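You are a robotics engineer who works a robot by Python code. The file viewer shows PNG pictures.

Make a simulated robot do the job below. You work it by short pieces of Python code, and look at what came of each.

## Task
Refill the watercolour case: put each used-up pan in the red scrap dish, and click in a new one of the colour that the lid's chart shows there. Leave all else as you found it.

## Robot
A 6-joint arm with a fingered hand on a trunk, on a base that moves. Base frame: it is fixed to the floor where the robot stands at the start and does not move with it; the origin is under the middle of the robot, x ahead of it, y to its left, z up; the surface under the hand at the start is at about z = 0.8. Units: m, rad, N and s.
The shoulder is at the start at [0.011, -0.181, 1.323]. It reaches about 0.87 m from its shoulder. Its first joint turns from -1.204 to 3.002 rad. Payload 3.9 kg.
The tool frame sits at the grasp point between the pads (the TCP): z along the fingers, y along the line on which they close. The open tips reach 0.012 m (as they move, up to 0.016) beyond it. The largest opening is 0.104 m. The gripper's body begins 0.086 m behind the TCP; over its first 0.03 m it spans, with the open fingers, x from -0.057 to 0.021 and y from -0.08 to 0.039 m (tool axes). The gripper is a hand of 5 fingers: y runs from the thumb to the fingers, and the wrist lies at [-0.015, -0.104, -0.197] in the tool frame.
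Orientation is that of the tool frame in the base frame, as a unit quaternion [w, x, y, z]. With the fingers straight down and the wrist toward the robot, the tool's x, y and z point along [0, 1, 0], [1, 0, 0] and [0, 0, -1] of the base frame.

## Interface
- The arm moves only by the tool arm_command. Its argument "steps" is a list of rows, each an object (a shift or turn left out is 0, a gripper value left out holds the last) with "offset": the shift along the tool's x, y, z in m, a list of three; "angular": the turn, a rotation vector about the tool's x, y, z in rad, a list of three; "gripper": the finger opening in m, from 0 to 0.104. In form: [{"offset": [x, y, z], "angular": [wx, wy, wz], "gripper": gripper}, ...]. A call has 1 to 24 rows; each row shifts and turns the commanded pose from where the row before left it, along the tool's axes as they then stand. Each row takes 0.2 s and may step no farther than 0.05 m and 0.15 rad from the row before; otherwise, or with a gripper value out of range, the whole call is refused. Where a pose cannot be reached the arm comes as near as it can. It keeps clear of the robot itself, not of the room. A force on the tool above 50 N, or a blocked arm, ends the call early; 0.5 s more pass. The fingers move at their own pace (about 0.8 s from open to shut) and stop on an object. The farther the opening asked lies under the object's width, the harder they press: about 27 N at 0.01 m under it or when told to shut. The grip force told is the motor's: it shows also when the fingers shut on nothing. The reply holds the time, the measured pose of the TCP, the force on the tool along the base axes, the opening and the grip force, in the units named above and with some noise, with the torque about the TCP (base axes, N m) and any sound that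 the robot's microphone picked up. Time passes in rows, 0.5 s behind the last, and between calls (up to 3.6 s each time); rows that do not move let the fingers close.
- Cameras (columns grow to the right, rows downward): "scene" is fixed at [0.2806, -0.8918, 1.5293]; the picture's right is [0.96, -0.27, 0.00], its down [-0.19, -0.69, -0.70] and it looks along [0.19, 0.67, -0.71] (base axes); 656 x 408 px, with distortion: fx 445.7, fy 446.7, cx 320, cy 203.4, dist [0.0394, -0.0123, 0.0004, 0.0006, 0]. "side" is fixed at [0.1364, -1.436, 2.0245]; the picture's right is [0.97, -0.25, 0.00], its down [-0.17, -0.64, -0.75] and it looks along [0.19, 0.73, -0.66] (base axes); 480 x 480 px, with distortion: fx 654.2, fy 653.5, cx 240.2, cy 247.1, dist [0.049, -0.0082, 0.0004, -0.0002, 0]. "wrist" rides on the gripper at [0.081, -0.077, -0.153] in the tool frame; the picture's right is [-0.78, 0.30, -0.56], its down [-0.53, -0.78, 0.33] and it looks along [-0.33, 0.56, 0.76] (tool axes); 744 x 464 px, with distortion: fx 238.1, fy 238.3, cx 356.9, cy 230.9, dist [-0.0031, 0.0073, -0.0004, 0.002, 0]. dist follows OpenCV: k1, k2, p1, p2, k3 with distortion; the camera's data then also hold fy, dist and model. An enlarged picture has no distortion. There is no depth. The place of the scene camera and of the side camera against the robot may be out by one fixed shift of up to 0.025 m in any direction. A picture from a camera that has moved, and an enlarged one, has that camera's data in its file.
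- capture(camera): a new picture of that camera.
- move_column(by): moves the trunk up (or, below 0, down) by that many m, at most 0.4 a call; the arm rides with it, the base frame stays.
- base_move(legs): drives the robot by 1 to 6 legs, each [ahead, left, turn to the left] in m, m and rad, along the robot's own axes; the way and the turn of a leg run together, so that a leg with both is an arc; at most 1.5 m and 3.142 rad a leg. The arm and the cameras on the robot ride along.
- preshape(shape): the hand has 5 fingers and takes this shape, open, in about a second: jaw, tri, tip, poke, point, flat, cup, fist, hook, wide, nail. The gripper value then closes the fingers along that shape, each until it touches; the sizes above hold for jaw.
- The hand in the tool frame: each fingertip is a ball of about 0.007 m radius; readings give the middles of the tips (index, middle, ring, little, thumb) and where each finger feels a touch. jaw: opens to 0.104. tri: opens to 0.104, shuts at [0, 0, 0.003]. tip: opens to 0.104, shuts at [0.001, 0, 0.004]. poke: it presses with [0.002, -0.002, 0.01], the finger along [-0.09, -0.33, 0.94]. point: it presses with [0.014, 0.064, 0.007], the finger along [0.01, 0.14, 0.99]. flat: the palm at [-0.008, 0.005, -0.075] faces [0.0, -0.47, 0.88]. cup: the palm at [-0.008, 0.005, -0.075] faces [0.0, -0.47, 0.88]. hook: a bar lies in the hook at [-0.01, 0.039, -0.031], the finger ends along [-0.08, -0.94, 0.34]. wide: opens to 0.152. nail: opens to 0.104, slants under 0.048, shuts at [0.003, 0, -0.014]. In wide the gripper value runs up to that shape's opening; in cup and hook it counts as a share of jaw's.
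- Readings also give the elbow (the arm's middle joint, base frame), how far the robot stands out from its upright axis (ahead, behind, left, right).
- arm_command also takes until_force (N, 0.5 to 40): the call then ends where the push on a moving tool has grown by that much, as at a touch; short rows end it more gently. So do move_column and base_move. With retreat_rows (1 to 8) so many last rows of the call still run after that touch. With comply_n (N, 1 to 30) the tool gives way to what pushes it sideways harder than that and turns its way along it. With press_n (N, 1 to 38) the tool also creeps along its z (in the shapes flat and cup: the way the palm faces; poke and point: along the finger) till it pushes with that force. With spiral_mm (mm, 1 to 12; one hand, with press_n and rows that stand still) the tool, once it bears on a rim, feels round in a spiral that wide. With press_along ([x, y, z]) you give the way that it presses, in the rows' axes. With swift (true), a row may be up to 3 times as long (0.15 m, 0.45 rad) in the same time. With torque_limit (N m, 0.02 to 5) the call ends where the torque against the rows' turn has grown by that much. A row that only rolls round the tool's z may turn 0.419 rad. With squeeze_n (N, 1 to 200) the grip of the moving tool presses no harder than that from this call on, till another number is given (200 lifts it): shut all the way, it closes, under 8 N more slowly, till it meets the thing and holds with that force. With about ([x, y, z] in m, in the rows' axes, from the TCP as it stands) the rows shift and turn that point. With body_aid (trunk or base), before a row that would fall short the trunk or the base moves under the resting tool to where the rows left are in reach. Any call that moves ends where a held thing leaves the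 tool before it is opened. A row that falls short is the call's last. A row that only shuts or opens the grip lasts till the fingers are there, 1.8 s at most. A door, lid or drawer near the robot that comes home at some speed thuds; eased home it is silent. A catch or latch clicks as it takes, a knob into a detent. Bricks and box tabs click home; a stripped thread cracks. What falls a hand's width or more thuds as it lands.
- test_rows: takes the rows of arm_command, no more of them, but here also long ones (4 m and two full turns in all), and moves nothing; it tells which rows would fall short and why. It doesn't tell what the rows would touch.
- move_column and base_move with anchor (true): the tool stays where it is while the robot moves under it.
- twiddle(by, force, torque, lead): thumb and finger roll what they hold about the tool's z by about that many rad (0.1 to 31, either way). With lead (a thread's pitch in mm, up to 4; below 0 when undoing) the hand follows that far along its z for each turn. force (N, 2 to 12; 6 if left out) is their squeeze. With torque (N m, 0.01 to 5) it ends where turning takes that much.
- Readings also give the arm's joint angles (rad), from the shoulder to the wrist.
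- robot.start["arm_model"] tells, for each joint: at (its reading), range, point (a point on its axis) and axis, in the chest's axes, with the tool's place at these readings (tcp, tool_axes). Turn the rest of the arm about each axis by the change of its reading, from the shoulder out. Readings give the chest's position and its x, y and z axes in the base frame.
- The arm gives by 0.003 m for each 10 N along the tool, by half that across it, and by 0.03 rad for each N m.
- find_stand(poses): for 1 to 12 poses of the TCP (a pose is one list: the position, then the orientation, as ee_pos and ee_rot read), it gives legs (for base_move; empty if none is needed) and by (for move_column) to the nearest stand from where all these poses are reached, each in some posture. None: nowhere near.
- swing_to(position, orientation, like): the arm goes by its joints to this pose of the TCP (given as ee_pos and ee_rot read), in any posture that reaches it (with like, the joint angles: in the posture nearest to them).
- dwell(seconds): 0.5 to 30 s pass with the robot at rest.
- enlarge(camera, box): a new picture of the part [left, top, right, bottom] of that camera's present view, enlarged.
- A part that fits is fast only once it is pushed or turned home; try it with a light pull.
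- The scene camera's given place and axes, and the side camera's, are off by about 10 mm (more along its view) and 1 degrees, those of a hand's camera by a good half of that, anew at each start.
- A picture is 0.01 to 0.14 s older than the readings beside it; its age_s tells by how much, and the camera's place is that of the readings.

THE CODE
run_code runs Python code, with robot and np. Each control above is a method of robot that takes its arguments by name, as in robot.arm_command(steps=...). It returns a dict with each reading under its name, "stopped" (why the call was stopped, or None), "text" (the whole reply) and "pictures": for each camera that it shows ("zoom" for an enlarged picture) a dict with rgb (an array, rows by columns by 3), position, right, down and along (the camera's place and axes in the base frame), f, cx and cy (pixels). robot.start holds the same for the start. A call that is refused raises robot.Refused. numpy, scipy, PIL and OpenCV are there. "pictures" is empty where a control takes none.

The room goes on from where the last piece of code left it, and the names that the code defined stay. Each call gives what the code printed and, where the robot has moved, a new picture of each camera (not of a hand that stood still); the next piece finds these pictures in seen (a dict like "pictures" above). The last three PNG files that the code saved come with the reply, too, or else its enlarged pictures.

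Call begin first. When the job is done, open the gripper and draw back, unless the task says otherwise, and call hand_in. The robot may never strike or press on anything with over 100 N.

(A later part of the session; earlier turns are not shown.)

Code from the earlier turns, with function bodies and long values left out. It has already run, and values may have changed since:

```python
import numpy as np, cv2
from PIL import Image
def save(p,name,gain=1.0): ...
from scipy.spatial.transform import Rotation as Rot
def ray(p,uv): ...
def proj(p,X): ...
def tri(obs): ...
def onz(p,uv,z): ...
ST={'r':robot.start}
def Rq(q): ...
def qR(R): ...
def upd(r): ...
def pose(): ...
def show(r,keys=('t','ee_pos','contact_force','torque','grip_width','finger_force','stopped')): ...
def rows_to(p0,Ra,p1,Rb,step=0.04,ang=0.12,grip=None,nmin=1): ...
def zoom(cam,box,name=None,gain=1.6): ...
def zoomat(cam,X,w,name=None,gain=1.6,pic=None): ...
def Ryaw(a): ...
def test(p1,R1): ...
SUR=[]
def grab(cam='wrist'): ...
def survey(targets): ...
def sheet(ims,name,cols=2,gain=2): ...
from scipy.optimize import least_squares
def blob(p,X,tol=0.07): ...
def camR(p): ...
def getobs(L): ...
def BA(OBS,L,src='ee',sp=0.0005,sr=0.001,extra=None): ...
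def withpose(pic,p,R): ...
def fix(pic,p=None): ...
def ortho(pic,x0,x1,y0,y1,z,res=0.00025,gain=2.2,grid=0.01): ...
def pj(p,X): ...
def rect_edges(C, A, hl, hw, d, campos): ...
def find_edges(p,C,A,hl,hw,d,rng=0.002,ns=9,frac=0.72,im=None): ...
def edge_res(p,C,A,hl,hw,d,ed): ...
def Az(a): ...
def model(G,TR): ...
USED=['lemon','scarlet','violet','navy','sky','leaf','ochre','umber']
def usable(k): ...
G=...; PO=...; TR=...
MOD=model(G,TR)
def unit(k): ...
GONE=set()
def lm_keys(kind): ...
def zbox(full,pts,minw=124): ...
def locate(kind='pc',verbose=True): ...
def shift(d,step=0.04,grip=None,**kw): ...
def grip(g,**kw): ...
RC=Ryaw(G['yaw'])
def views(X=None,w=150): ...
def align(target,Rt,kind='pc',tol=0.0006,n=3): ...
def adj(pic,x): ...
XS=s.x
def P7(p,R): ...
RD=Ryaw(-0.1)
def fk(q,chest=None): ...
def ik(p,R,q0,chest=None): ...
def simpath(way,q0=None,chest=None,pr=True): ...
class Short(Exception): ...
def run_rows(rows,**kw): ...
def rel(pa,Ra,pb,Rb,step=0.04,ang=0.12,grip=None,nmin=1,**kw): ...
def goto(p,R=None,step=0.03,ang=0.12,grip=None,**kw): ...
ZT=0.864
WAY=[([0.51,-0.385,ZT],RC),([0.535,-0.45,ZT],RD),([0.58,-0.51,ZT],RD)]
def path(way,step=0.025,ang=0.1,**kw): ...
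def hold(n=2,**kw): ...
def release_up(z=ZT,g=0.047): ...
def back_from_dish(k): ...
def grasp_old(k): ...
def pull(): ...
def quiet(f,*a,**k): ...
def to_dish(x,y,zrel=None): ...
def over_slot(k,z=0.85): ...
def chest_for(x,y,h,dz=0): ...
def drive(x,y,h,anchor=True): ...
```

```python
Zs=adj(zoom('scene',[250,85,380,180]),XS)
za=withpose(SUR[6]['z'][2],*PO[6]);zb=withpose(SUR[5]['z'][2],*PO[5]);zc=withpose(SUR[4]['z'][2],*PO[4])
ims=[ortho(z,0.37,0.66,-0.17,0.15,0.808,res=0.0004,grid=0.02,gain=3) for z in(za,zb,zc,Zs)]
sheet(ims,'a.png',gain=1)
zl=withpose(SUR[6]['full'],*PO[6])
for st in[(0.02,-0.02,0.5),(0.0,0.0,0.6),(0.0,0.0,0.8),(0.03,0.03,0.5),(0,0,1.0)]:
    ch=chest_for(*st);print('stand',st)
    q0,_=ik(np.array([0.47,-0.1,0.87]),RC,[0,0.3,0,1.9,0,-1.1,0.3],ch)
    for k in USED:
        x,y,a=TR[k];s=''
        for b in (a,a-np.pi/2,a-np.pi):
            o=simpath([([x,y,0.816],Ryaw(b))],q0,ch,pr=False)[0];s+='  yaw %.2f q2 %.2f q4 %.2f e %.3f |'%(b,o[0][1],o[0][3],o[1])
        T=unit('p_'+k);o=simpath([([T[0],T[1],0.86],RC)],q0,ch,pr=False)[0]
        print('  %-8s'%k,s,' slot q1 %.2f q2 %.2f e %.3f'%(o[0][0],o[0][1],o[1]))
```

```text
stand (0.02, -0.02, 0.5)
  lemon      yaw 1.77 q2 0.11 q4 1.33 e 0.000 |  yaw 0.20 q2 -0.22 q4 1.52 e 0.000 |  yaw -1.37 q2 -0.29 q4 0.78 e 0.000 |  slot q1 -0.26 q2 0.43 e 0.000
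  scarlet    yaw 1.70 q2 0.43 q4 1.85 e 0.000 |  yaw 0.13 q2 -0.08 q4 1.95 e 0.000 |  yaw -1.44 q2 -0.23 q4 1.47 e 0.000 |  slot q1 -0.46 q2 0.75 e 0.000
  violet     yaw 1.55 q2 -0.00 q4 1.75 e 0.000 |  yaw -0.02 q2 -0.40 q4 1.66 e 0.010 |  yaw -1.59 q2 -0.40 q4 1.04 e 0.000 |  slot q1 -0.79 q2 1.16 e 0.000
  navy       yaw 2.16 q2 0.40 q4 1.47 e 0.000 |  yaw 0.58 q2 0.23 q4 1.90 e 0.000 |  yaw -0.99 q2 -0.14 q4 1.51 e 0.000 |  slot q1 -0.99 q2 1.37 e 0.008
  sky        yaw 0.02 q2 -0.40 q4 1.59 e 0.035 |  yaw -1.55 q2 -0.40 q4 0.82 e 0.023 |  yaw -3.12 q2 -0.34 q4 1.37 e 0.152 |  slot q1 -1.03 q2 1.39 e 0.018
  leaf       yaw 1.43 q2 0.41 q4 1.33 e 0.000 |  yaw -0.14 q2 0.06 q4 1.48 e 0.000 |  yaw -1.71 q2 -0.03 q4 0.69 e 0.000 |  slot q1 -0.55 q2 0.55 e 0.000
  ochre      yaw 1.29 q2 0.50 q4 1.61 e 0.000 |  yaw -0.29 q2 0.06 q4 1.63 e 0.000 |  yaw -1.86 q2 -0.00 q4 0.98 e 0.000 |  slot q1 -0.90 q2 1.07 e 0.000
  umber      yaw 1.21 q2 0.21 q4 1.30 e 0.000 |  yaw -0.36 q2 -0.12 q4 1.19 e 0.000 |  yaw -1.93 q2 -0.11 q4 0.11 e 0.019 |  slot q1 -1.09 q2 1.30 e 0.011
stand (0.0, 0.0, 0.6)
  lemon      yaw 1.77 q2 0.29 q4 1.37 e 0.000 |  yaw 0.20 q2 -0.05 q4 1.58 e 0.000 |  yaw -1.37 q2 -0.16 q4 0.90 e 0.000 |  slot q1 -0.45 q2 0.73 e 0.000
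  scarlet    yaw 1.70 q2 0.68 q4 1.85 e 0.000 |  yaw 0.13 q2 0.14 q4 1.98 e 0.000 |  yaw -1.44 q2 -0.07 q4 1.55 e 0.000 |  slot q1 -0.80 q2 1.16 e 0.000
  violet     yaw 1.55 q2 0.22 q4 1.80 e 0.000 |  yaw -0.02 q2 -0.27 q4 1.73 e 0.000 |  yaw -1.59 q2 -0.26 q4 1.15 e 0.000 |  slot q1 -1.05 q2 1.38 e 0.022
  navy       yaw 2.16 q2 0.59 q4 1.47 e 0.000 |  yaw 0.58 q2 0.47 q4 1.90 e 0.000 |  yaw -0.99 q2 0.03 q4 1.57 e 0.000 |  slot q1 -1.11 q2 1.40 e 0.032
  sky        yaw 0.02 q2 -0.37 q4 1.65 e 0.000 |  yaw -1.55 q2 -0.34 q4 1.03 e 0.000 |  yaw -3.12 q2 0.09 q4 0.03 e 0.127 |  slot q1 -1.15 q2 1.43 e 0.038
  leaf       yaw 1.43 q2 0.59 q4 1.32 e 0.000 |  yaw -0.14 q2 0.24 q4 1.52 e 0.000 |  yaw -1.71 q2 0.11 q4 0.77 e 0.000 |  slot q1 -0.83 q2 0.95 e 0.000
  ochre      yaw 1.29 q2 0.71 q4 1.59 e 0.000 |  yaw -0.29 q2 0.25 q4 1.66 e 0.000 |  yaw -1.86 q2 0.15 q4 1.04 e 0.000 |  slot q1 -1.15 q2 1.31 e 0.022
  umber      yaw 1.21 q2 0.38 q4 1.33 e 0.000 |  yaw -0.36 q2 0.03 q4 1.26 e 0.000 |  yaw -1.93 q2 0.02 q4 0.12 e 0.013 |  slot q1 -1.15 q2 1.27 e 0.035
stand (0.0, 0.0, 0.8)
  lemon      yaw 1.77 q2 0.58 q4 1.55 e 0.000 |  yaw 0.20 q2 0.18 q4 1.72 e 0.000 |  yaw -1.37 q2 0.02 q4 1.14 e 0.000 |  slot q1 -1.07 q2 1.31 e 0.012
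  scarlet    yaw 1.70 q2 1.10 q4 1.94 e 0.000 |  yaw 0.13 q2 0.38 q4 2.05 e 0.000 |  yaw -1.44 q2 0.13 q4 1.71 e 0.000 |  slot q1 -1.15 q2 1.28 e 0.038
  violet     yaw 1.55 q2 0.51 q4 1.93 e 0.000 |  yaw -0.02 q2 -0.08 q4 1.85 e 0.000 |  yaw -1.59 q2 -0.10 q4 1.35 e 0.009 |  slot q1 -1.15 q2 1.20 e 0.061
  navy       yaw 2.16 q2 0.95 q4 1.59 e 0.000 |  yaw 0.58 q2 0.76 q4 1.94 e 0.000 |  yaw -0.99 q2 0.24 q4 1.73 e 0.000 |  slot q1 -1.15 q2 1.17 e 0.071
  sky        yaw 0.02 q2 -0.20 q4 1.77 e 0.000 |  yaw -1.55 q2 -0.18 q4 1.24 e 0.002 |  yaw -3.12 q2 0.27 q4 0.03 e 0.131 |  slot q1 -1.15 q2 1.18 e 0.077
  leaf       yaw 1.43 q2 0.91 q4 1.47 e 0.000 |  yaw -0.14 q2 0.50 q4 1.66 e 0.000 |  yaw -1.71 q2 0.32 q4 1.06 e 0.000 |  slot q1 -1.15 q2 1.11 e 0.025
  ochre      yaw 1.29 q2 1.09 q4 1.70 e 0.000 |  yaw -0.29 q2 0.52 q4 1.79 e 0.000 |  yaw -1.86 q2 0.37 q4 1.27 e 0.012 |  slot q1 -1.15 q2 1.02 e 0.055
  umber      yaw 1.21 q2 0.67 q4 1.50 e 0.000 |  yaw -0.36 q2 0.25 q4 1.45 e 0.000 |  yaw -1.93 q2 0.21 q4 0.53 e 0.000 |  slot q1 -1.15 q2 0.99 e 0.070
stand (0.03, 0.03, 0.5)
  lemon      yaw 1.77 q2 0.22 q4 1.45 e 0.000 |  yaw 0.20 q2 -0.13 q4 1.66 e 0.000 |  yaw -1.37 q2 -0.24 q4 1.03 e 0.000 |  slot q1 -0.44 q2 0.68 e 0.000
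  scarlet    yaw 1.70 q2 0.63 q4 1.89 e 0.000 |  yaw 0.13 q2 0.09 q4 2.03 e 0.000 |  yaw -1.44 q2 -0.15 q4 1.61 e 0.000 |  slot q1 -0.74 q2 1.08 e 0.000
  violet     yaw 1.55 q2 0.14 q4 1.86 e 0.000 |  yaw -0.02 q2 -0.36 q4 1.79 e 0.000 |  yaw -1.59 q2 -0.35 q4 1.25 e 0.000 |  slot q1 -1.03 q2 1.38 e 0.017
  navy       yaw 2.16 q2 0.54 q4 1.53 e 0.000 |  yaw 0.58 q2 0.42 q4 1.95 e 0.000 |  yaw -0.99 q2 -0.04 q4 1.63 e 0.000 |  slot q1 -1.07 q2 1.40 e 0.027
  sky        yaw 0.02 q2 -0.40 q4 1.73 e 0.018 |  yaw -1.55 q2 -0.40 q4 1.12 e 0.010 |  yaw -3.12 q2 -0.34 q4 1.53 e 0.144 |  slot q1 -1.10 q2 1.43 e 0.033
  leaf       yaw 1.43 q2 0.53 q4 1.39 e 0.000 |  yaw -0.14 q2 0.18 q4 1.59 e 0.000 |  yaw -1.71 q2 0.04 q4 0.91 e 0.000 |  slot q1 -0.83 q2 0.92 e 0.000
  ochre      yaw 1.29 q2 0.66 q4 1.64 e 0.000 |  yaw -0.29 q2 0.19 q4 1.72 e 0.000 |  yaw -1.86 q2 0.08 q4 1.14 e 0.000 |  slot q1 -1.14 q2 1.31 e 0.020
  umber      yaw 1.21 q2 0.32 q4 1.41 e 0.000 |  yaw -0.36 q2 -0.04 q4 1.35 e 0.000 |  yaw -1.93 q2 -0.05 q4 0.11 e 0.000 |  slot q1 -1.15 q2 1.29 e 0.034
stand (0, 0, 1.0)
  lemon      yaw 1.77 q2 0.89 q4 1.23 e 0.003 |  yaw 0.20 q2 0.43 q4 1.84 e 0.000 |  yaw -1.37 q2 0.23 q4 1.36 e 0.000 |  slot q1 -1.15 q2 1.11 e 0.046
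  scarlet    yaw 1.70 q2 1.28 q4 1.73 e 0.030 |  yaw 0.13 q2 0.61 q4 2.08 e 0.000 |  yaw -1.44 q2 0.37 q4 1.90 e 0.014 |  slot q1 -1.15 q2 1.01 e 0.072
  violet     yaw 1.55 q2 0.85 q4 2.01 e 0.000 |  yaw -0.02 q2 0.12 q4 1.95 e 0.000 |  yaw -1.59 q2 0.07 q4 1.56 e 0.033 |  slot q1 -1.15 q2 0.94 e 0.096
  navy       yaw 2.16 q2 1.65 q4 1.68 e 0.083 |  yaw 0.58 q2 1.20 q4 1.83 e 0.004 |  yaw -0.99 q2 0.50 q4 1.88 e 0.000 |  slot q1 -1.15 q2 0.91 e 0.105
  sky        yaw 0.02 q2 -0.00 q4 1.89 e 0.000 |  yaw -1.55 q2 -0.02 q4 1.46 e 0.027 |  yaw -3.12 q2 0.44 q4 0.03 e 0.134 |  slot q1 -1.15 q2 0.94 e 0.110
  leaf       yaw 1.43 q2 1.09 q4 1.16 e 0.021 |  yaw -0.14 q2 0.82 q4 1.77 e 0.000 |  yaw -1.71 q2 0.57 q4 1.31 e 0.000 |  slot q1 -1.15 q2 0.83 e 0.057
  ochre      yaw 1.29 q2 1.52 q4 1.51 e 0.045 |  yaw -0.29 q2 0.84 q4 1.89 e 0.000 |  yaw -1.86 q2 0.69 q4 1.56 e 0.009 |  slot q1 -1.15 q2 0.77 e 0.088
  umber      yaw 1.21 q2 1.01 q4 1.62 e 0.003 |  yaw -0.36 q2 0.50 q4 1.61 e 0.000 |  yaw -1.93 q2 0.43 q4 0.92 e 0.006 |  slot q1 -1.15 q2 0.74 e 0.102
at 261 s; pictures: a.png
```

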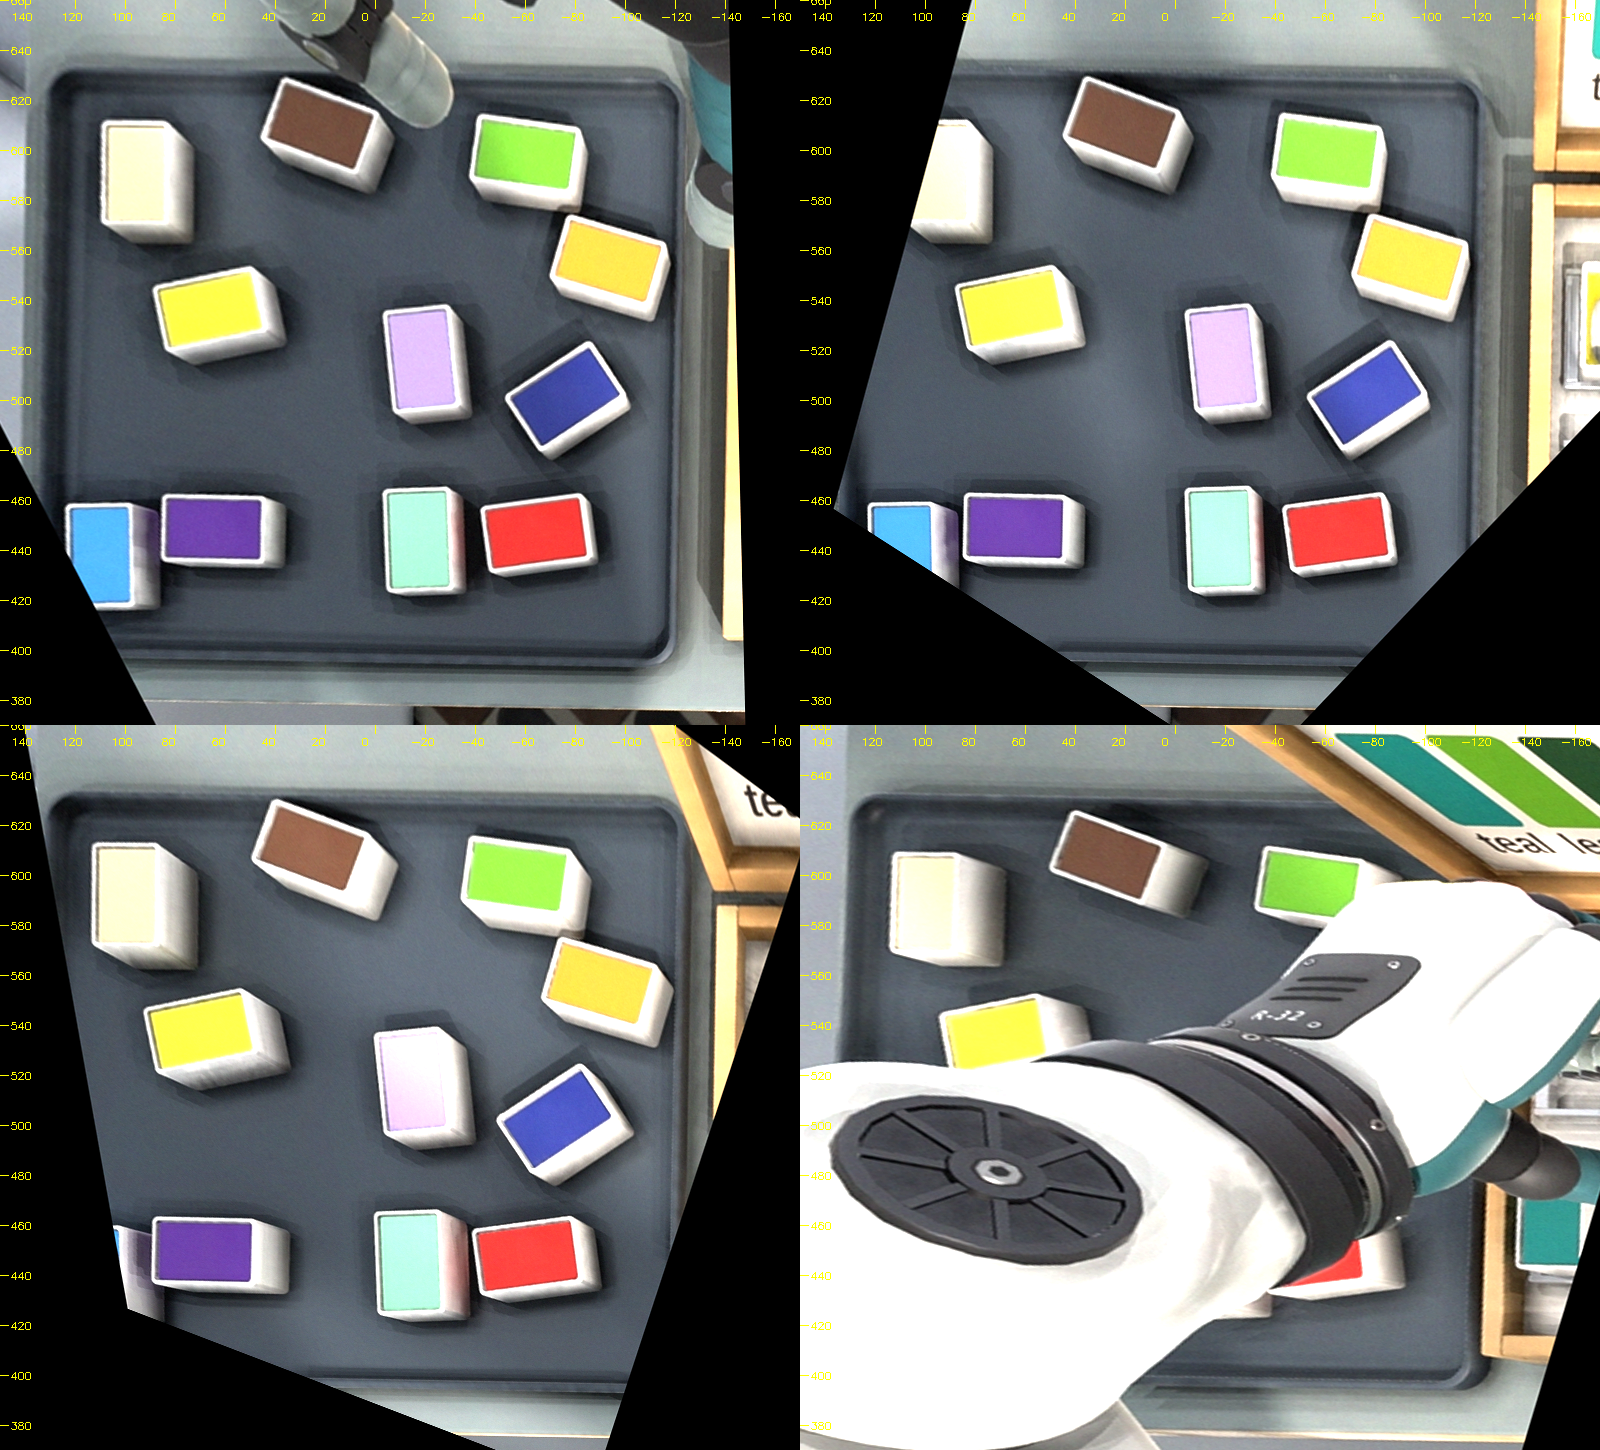

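```python
NEU=([0.48,-0.12,0.875],Ryaw(0.0))
def simdrive(x,y,h):
    x0,y0,h0=ST['r']['robot x, y, heading'];q=np.array(ST['r']['joint angles']);p,R,_=fk(q);out=[]
    for st in[(x,y,h0)]+[(x,y,hh) for hh in np.linspace(h0,h,5)[1:]]:
        q,e=ik(p,R,q,chest_for(*st));out.append((round(q[0],2),round(q[1],2),round(q[3],2),round(e,3)))
    print([tuple(float(v) for v in o) for o in out])
r=goto([0.485,-0.17,0.875],RC)
simdrive(0.015,-0.01,0.5);drive(0.015,-0.01,0.5)
r=goto([0.485,-0.11,0.875],Ryaw(-0.3))
simdrive(0.015,-0.01,0.72);drive(0.015,-0.01,0.72)
def panpose(k): 
    C,A=MOD[k][:2];return C.copy(),Rot.from_matrix(A)
def Rg(a,roll=0): return Ryaw(a)*Rot.from_rotvec([0,-roll,0])
print(Rg(0,0.3).apply([-0.015,-0.104,-0.197]))
x,y,a=TR['navy'];Rt=Rg(a-np.pi)
simpath([([x,y,0.85],Rt),([x,y,0.817],Rt)])
r=goto([x,y,0.865],Rt,step=0.02);r=goto([x,y,0.84],Rt,step=0.012)
p,R=align(np.array([x,y,0.84])+Rt.apply([0,0.0008,0]),Rt,'t');views()
```

```text
Traceback (most recent call last):
  File "code33", line 8, in <module>
    r=goto([0.485,-0.17,0.875],RC)
  File "code24", line 36, in goto
    p0,Ra=pose();return rel(p0,Ra,p,Ra if R is None else R,step,ang,grip,**kw)
                        ~~~^^^^^^^^^^^^^^^^^^^^^^^^^^^^^^^^^^^^^^^^^^^^^^^^^^^
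  File "code24", line 34, in rel
    return run_rows(rows_to(np.array(pa,float),Ra,np.array(pb,float),Rb,step,ang,grip,nmin),**kw)
  File "code24", line 23, in run_rows
    if 'every row' not in t: raise Short(t)
                             ^^^^^^^^^^^^^^
Short: would fall short: row 4 (row 4: the arm would meet the robot's body; short by 0.007 m and 0.0 rad; the last pose is in reach with the trunk moved by -0.1 m; with body_aid the robot looks for a place from which the rows are in reach)
at 261 s; pictures: scene, wrist, side
```

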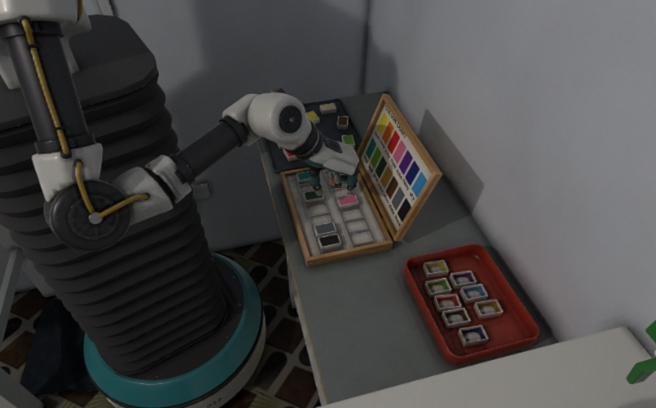

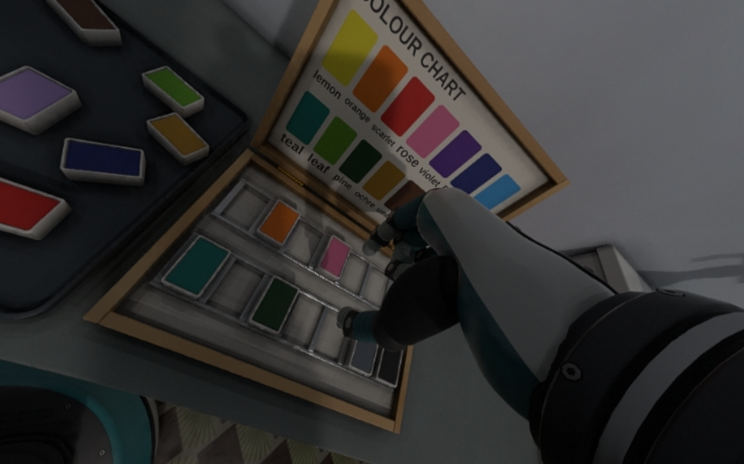

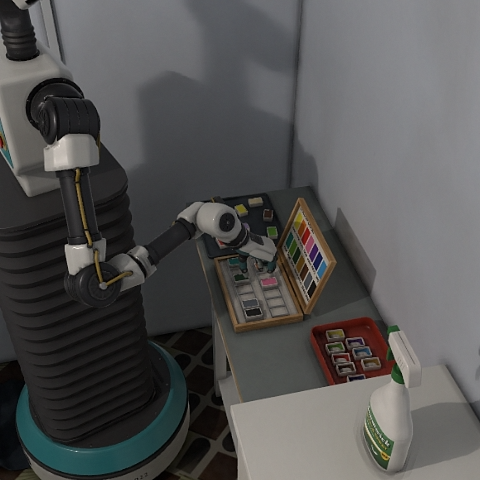

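```python
def park(z=0.885):
    # hand to a fixed place in the robot's own frame, good for riding along
    x,y,h=ST['r']['robot x, y, heading'];Rz=Rot.from_rotvec([0,0,h])
    return np.array([x,y,0])+Rz.apply([0.345,-0.30,z]),h-0.3
P,a=park();print(P,a);simpath([(P,Ryaw(a))])
r=goto(P,Ryaw(a))
drive(0.015,-0.01,0.72,anchor=False)
def Rg(a,roll=0): return Ryaw(a)*Rot.from_rotvec([0,-roll,0])
print(Rg(0,0.3).apply([-0.015,-0.104,-0.197]))
x,y,a=TR['navy'];Rt=Rg(a-np.pi)
simpath([([x,y,0.865],Rt),([x,y,0.817],Rt)])
r=goto([x,y,0.865],Rt,step=0.02);r=goto([x,y,0.84],Rt,step=0.012)
p,R=align(np.array([x,y,0.84])+Rt.apply([0,0.0008,0]),Rt,'t');views()
```

```text
[ 0.454 -0.218  0.885] -0.0050000000000000044
[ 0.454 -0.218  0.885] q [-0.29  0.21  2.18 -0.05 -1.28  0.42] err 0.0000 max q2 0.21 min|q5| 1.28 elbow [ 0.06 -0.29  1.  ]
[0.0145, -0.0166, 0.72] [0.4696, -0.0117, 0.8872] [-0.297, 0.209, 0.0, 2.197, -0.054, -1.29, 0.422] None []
[-0.104   0.0439  0.1926]
[ 0.4984 -0.0784  0.865 ] q [-0.03  0.11  1.81 -0.55 -1.83  1.58] err 0.0000 max q2 0.15 min|q5| 1.32 elbow [ 0.18 -0.16  0.99]
[ 0.4984 -0.0784  0.817 ] q [-0.05  0.09  1.67 -0.55 -1.69  1.66] err 0.0000 max q2 0.09 min|q5| 1.69 elbow [ 0.17 -0.16  0.99]
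loc n 7 med 0.24 d mm [0.  1.8 0.1] drot [0.0009 0.0009 0.0003] p [ 0.4997 -0.0771  0.8407] rot [-0.0016 -0.0002 -0.9872]
loc n 7 med 0.23 d mm [-0.8 -0.3  0.4] drot [ 0.0008  0.0008 -0.0015] p [ 0.4986 -0.0785  0.8404] rot [ 0.0001  0.001  -0.9809]
loc n 7 med 0.26 d mm [-0.8 -0.3  0.5] drot [ 0.0007  0.0003 -0.0015] p [ 0.4981 -0.079   0.8401] rot [-0.0007  0.0012 -0.9811]
loc n 7 med 0.25 d mm [-1.   0.7 -0.1] drot [ 0.0023  0.0011 -0.0008] p [ 0.4981 -0.0786  0.8388] rot [-0.0009  0.0005 -0.981 ]
at 270 s; pictures: scene, wrist, side, a.png, b.png
```

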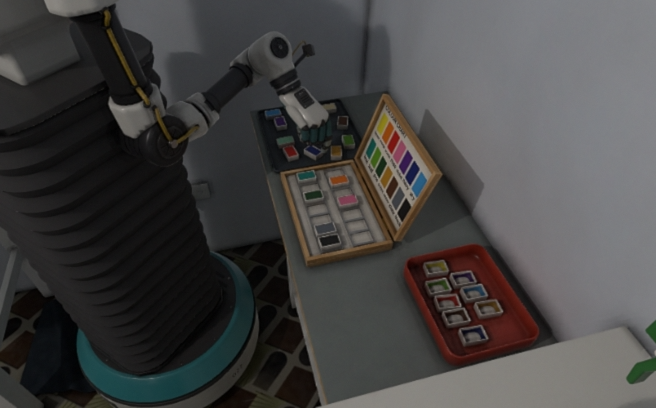

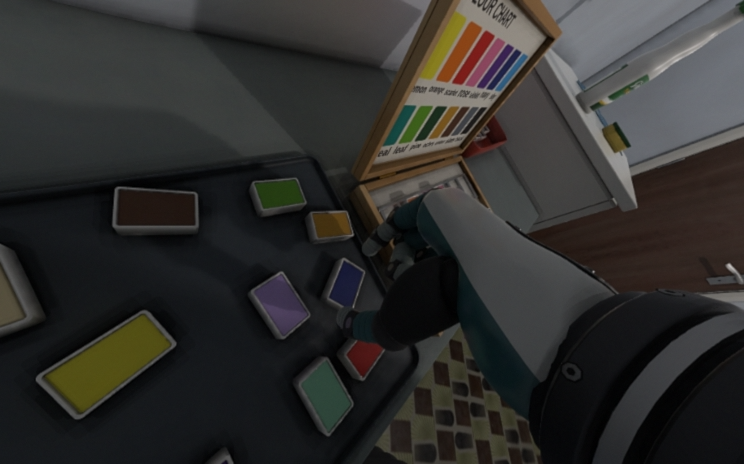

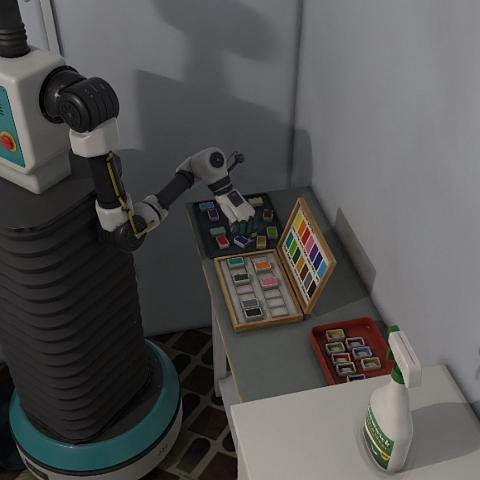

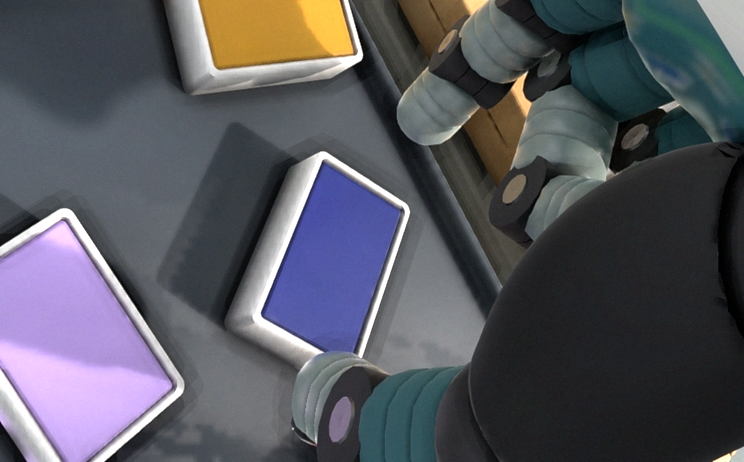

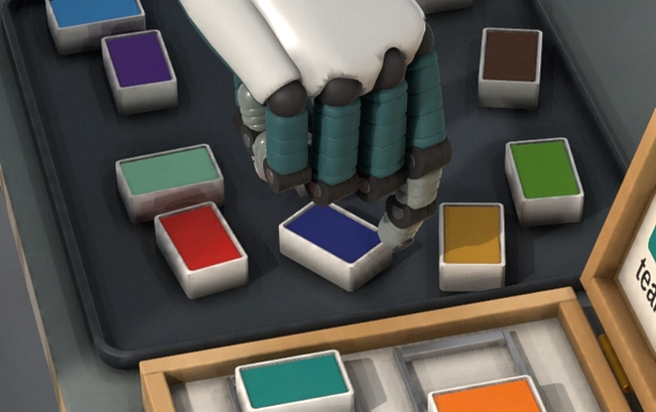

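```python
TOOLF=dict(p=np.zeros(3),R=Rot.identity())
def inhand(C0,A0,sz=0.0006,name='c.png',st=0.03,verbose=True):
    # pose of the held pan's paint face in the tool frame
    full=grab();ft=withpose(full,np.zeros(3),Rot.identity());u,v=proj(ft,C0)[0]
    z=withpose(zoom('wrist',[u-70,v-44,u+70,v+44]),np.zeros(3),Rot.identity());im=z['rgb'].astype(np.float32)
    x=np.zeros(6)
    def po(x): return C0+x[:3],(Rot.from_rotvec(x[3:])*A0)
    for rng in(0.003,0.0015,0.001):
        C,A=po(x);ed=find_edges(z,C,A.as_matrix(),G['hl'],G['hw'],G['d'],rng=rng,ns=19,frac=0.85,im=im)
        if len(ed)<20: print('few edges',len(ed));break
        def res(x):
            C,A=po(x);return np.concatenate([edge_res(z,C,A.as_matrix(),G['hl'],G['hw'],G['d'],ed)/1.0,x[:2]/0.003,[x[2]/sz],x[3:5]/st,[x[5]/0.05]])
        s=least_squares(res,x,loss='cauchy',x_scale=0.001);x=s.x
    C,A=po(x);o=np.clip(im*2.4,0,255).astype(np.uint8).copy()
    for m,t,ht,_ in rect_edges(C,A.as_matrix(),G['hl'],G['hw'],G['d'],z['position']):
        a,b=pj(z,np.array([m-t*ht,m+t*ht]));cv2.line(o,tuple(np.round(a*16).astype(int)),tuple(np.round(b*16).astype(int)),(0,255,255),1,cv2.LINE_AA,4)
    for e,uv in ed:cv2.circle(o,(int(round(uv[0])),int(round(uv[1]))),1,(255,0,0),-1)
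    if name:Image.fromarray(o).save(name)
    if verbose:print('inhand n',np.bincount([e[0] for e in ed],minlength=4),'C mm',np.round(C*1000,1),'dC',np.round(x[:3]*1000,1),'drot',x[3:],'med %.2f'%np.median(np.abs(s.fun[:len(ed)])) if len(ed)>=20 else '')
    return C,A
def take(k,Rt,off=np.zeros(3),dz=0.0002,sq=10,short=False):
    C,A=MOD['t_'+k][0].copy(),Rot.from_matrix(MOD['t_'+k][1])
    p,R=ST['loc'];T=C+off+Rt.apply([0,0.0008,0]);T[2]=C[2]+dz
    r=rel(p,R,T,R,step=0.005,until_force=2.5);show(r,('ee_pos','contact_force','grip_width'))
    assert not r['stopped']
    p,R=locate('t')
    C0=R.inv().apply(C-p);A0=R.inv()*A;print('   before closing',np.round(C0*1000,1))
    r=grip(0.012 if short else 0.025,squeeze_n=sq);r=hold(2);show(r,('ee_pos','contact_force','grip_width','finger_force'));print('   ',r.get('touch'))
    GONE.add(k)
    C0[1]=-0.001+(C0[1]+0.0008)*0.0
    C1,A1=inhand(C0,A0,name=None)
    r=shift([0,0,0.012],step=0.004);show(r,('ee_pos','contact_force','grip_width','finger_force'))
    C2,A2=inhand(C1,A1)
    ST['ih']=(C2,A2);ST['ih0']=(C0,A0)
take('navy',Rt);views()
```

```text
{'ee_pos': [0.4998, -0.0815, 0.817], 'contact_force': [-1.0, 0.5, 0.4], 'grip_width': 0.0468}
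loc n 7 med 0.25 d mm [-0.   1.   0.5] drot [0.0022 0.0009 0.0008] p [ 0.4998 -0.0805  0.8175] rot [-0.0002  0.0014 -0.981 ]
   before closing [ 0.  -2.6  0.6]
{'ee_pos': [0.4999, -0.0815, 0.8172], 'contact_force': [-0.5, 0.0, 0.1], 'grip_width': 0.0347, 'finger_force': 10.3}
    [[0.0015, 0.0192, 0.004], None, None, None, [-0.0001, -0.0215, 0.0029]]
inhand n [13 19 19 18] C mm [0.6 0.1 0.5] dC [ 0.6  1.1 -0.1] drot [ 0.0108  0.0051 -0.0136] med 0.13
{'ee_pos': [0.4994, -0.0812, 0.8304], 'contact_force': [0.2, -0.8, 0.2], 'grip_width': 0.0346, 'finger_force': 10.0}
inhand n [14 19 19 19] C mm [0.7 0.  0.4] dC [ 0.1 -0.1 -0.1] drot [-0.0003  0.0017 -0.001 ] med 0.17
at 274 s; pictures: scene, wrist, side, c.png, a.png, b.png
```

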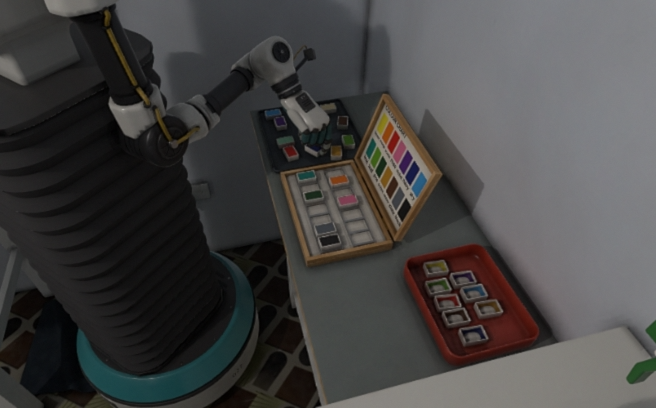

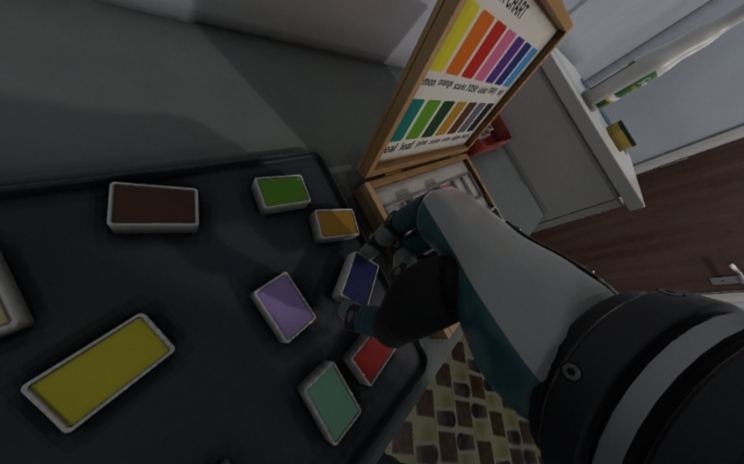

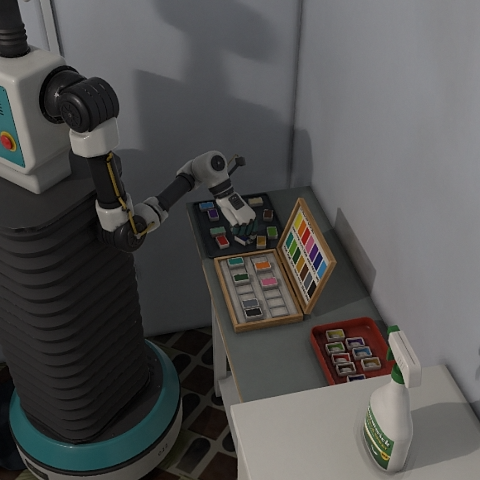

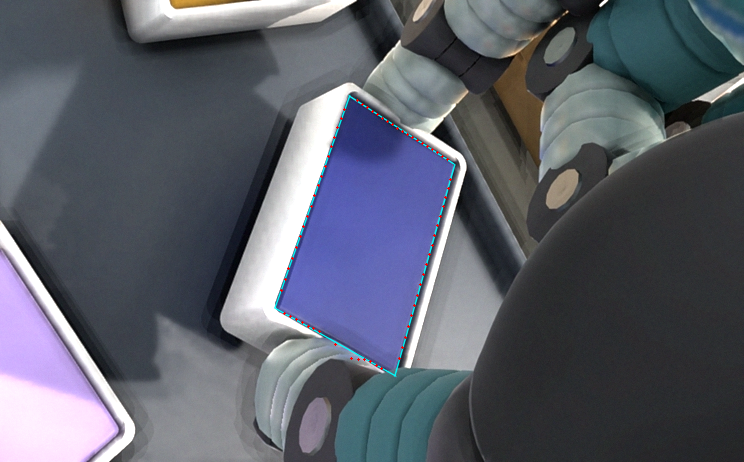

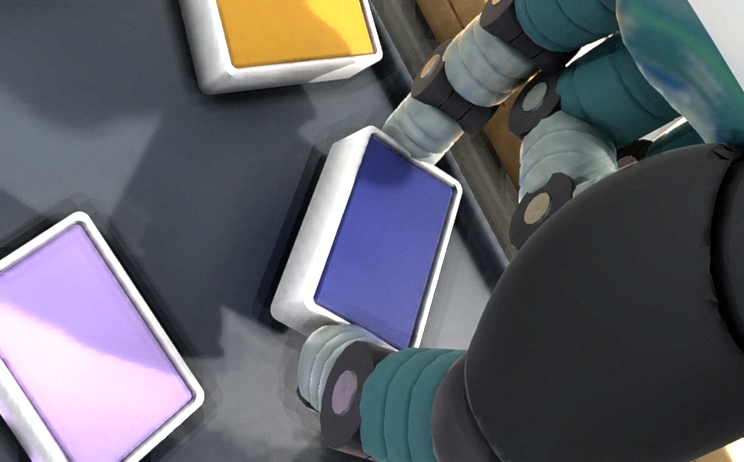

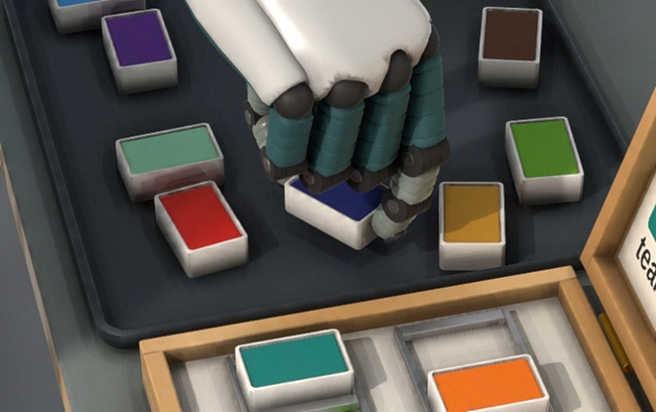

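```python
def ride(h,x=None,y=None):
    P,a=park();p,R=pose()
    if p[2]<0.88: goto([p[0],p[1],0.885],R,step=0.015)
    C,A=ST.get('ihR',(None,None))
    goto(P,Rg(a,ST.get('roll',0)),step=0.025)
    x0,y0,h0=ST['r']['robot x, y, heading']
    return drive(x0 if x is None else x,y0 if y is None else y,h,anchor=False)
def tool_for(k,dz):
    C,A=ST['ih'];Cs=MOD['p_'+k][0]+[0,0,dz];As=Rot.from_matrix(MOD['p_'+k][1])
    R=As*A.inv()
    if R.apply([0,1,0])[0]<0: R=As*Rot.from_rotvec([0,0,np.pi])*A.inv()
    return Cs-R.apply(C),R
def panerr(k,verbose=True):
    p,R=locate('pc' if k not in('lemon','leaf') else 'pct',verbose=False)
    ST['ih']=inhand(*ST['ih'],sz=0.0003,st=0.01,verbose=False)
    C,A=ST['ih'];Cw=p+R.apply(C);e=Cw-MOD['p_'+k][0];rv=((R*A)*Rot.from_matrix(MOD['p_'+k][1]).inv())
    if rv.magnitude()>2:rv=rv*Rot.from_rotvec([0,0,np.pi])
    if verbose:print('   pan-slot mm',np.round(e*1000,2),'rot',np.round(rv.as_rotvec(),3),'inhand',np.round(C*1000,1),'n',ST['locn'],'F',ST['r']['contact_force'])
    return e,rv.as_rotvec()
def servo(k,dz,tol=0.0004,n=6):
    for i in range(n):
        e,rv=panerr(k)
        if np.abs(e[:2]).max()<tol and abs(e[2]-dz)<0.0012 and abs(rv[2])<0.01 and np.abs(rv[:2]).max()<0.02:return True
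        p,R=ST['loc'];T,Rt=tool_for(k,dz)
        assert np.linalg.norm(T-p)<0.03
        if abs(rv[2])<0.006 and np.abs(rv[:2]).max()<0.012:
            Rt=R;T=p-e+[0,0,dz]
        if np.linalg.norm(T-p)<0.003:T=p+(T-p)*0.75
        r=rel(p,R,T,Rt,step=0.004,until_force=3);assert not r['stopped']
    e,rv=panerr(k);return False
def above(k):
    T,Rt=tool_for(k,0.04);r=goto(T,Rt,step=0.02)
    T,Rt=tool_for(k,0.02);r=goto(T,Rt,step=0.007)
    return servo(k,0.008)
ride(0.2)
print(above('navy'));views(w=105)
```

```text
[0.0161, -0.0188, 0.205] [0.4136, -0.2393, 0.8863] [-0.302, 0.227, 0.0, 2.196, -0.045, -1.285, 0.438] None []
   pan-slot mm [ 0.96 -3.32 19.17] rot [-0.005  0.    -0.03 ] inhand [0.1 0.3 1.1] n 15 F [0.0, -0.5, -0.5]
   pan-slot mm [-0.7  -0.4   7.72] rot [-0.005  0.001  0.001] inhand [-0.   0.3  1.3] n 14 F [0.5, 0.3, -0.2]
   pan-slot mm [-0.23 -0.37  8.12] rot [-0.006 -0.003  0.008] inhand [-0.1  0.3  1.3] n 14 F [-0.6, 0.1, -0.8]
True
at 286 s; pictures: scene, wrist, side, c.png, a.png, b.png
```

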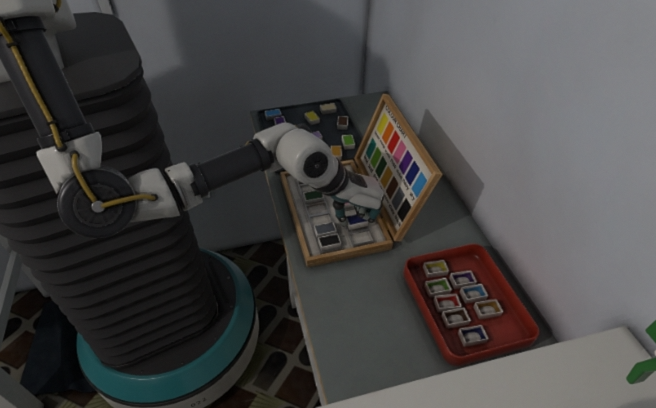

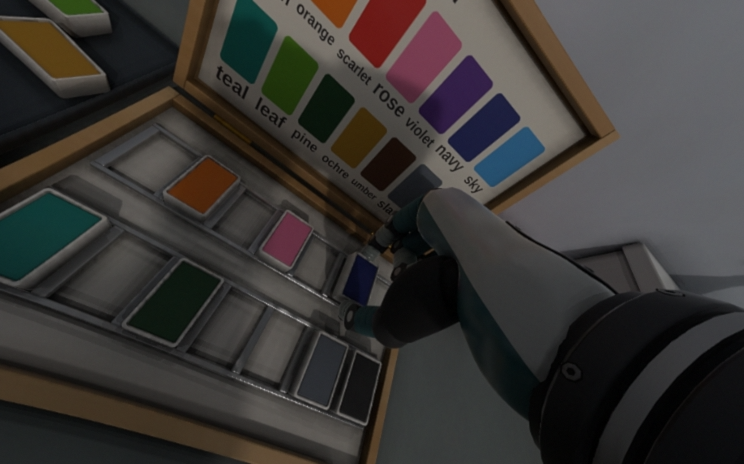

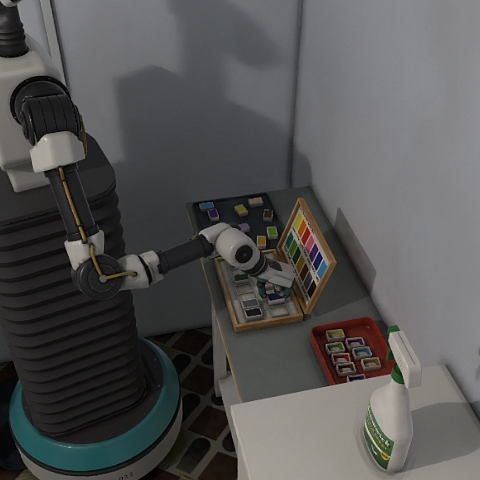

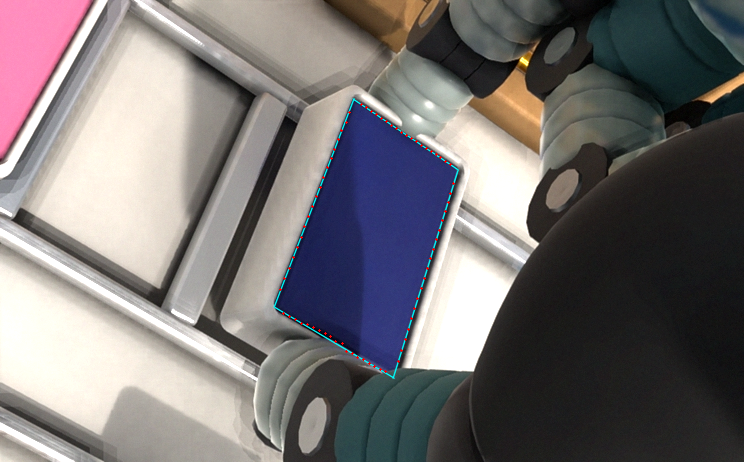

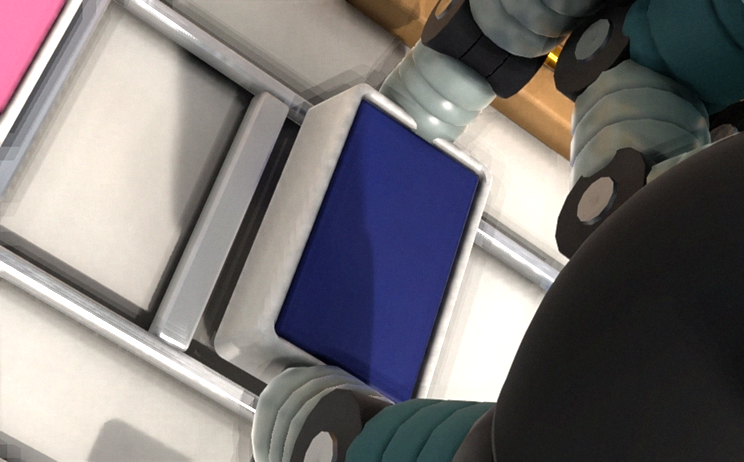

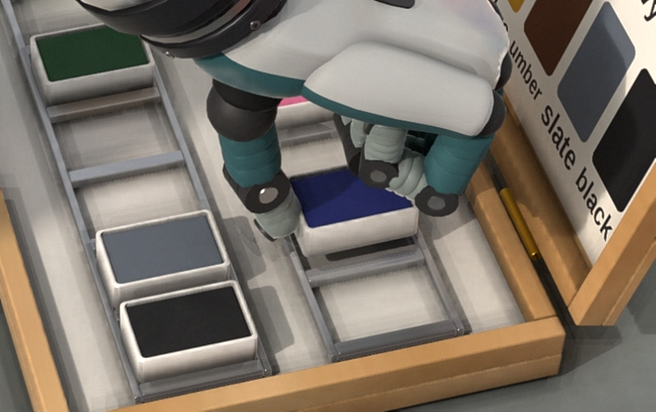

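```python
for i in range(14):
    r=run_rows(rows_to(*pose(),pose()[0]+[0,0,-0.001],pose()[1])+[{},{}])
    e,rv=panerr('navy')
    if 'click' in r['text'] or r['contact_force'][2]>9:break
print(r['text']);views(w=105)
```

```text
pan-slot mm [-0.55  0.29  7.72] rot [-0.014 -0.005  0.04 ] inhand [-0.8  0.1  1.2] n 14 F [0.8, 0.4, -0.3]
   pan-slot mm [-0.19 -0.37  7.12] rot [-0.012 -0.004  0.027] inhand [-0.6  0.2  1.3] n 14 F [0.0, -0.7, -0.2]
   pan-slot mm [-0.24 -0.26  6.17] rot [-0.012 -0.005  0.027] inhand [-0.6  0.2  1.3] n 14 F [0.0, -0.4, 0.0]
   pan-slot mm [-0.07 -0.01  5.09] rot [-0.013 -0.005  0.026] inhand [-0.6  0.2  1.4] n 14 F [0.5, -1.2, -0.2]
   pan-slot mm [-0.12 -0.57  3.86] rot [-0.013 -0.006  0.027] inhand [-0.6  0.2  1.4] n 14 F [0.1, -0.5, 0.6]
   pan-slot mm [-0.28 -0.65  2.83] rot [-0.012 -0.005  0.027] inhand [-0.6  0.2  1.4] n 15 F [0.2, -0.8, 0.4]
   pan-slot mm [-0.17 -0.41  2.91] rot [-0.011 -0.006  0.023] inhand [-0.5  0.2  1.4] n 14 F [0.6, 0.1, -0.4]
   pan-slot mm [-0.17 -0.1   1.83] rot [-0.015 -0.002 -0.005] inhand [0.3 0.6 1.4] n 14 F [0.9, 1.1, 0.5]
   pan-slot mm [ 0.18 -0.69  0.05] rot [-0.007  0.     0.008] inhand [-0.1  0.6  1.4] n 14 F [-0.1, 0.4, -0.5]
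   pan-slot mm [ 0.41 -0.35 -0.81] rot [-0.009  0.     0.008] inhand [-0.1  0.6  1.5] n 14 F [0.5, -0.7, 0.2]
   pan-slot mm [ 0.31 -0.13 -0.82] rot [-0.017 -0.001  0.002] inhand [-0.5  0.7  1.4] n 14 F [0.4, -1.5, 1.1]
    heard: snap
   pan-slot mm [ 0.63 -0.77 -1.16] rot [-0.014 -0.002  0.003] inhand [-0.7  0.7  1.4] n 14 F [-1.3, -1.1, 3.3]
   pan-slot mm [ 0.73 -0.89 -1.33] rot [-0.015 -0.003  0.005] inhand [-1.   0.5  1.3] n 14 F [-0.8, -1.0, 6.8]
   pan-slot mm [ 0.75 -0.94 -1.43] rot [-0.016 -0.004  0.005] inhand [-1.   0.7  1.2] n 14 F [0.3, -0.5, 7.7]
t: 296.5
ee_pos: [0.5194, -0.3341, 0.8295]
ee_rot: [0.005, 0.705, 0.709, 0.004]
contact_force: [0.3, -0.5, 7.7]
mean force: [-0.75, -0.91, 7.14]
torque: [-0.01, 0.04, -0.07]
grip_width: 0.0346
finger_force: 10.1
shape: tip
fingertips: [[0.0, 0.0228, 0.0042], [-0.0095, -0.0028, -0.058], [-0.025, -0.0042, -0.0666], [-0.0368, -0.0063, -0.0709], [0.0, -0.0264, 0.0025]]
touch: [[-0.0001, 0.0199, 0.0052], -, -, -, [-0.0004, -0.0208, 0.0027]]
joint angles: [-0.086, 0.529, 0.0, 1.689, 0.325, -0.953, 0.323]
elbow: [0.1024, -0.3552, 1.0337]
joints allow a turn about the tool's z of: [2.967, -2.094]
trunk travel left (down, up): [-0.425, 0.032]
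robot x, y, heading: [0.0161, -0.0188, 0.205]
stands out: [0.479, 0.292, 0.284, 0.481]
chest position: [-0.015, -0.0275, 1.3225]
chest axes: [[0.9785, 0.2062, -0.0027], [-0.2062, 0.9785, 0.0027], [0.0032, -0.0021, 1.0]]
at 297 s; pictures: scene, wrist, side, c.png, a.png, b.png
```

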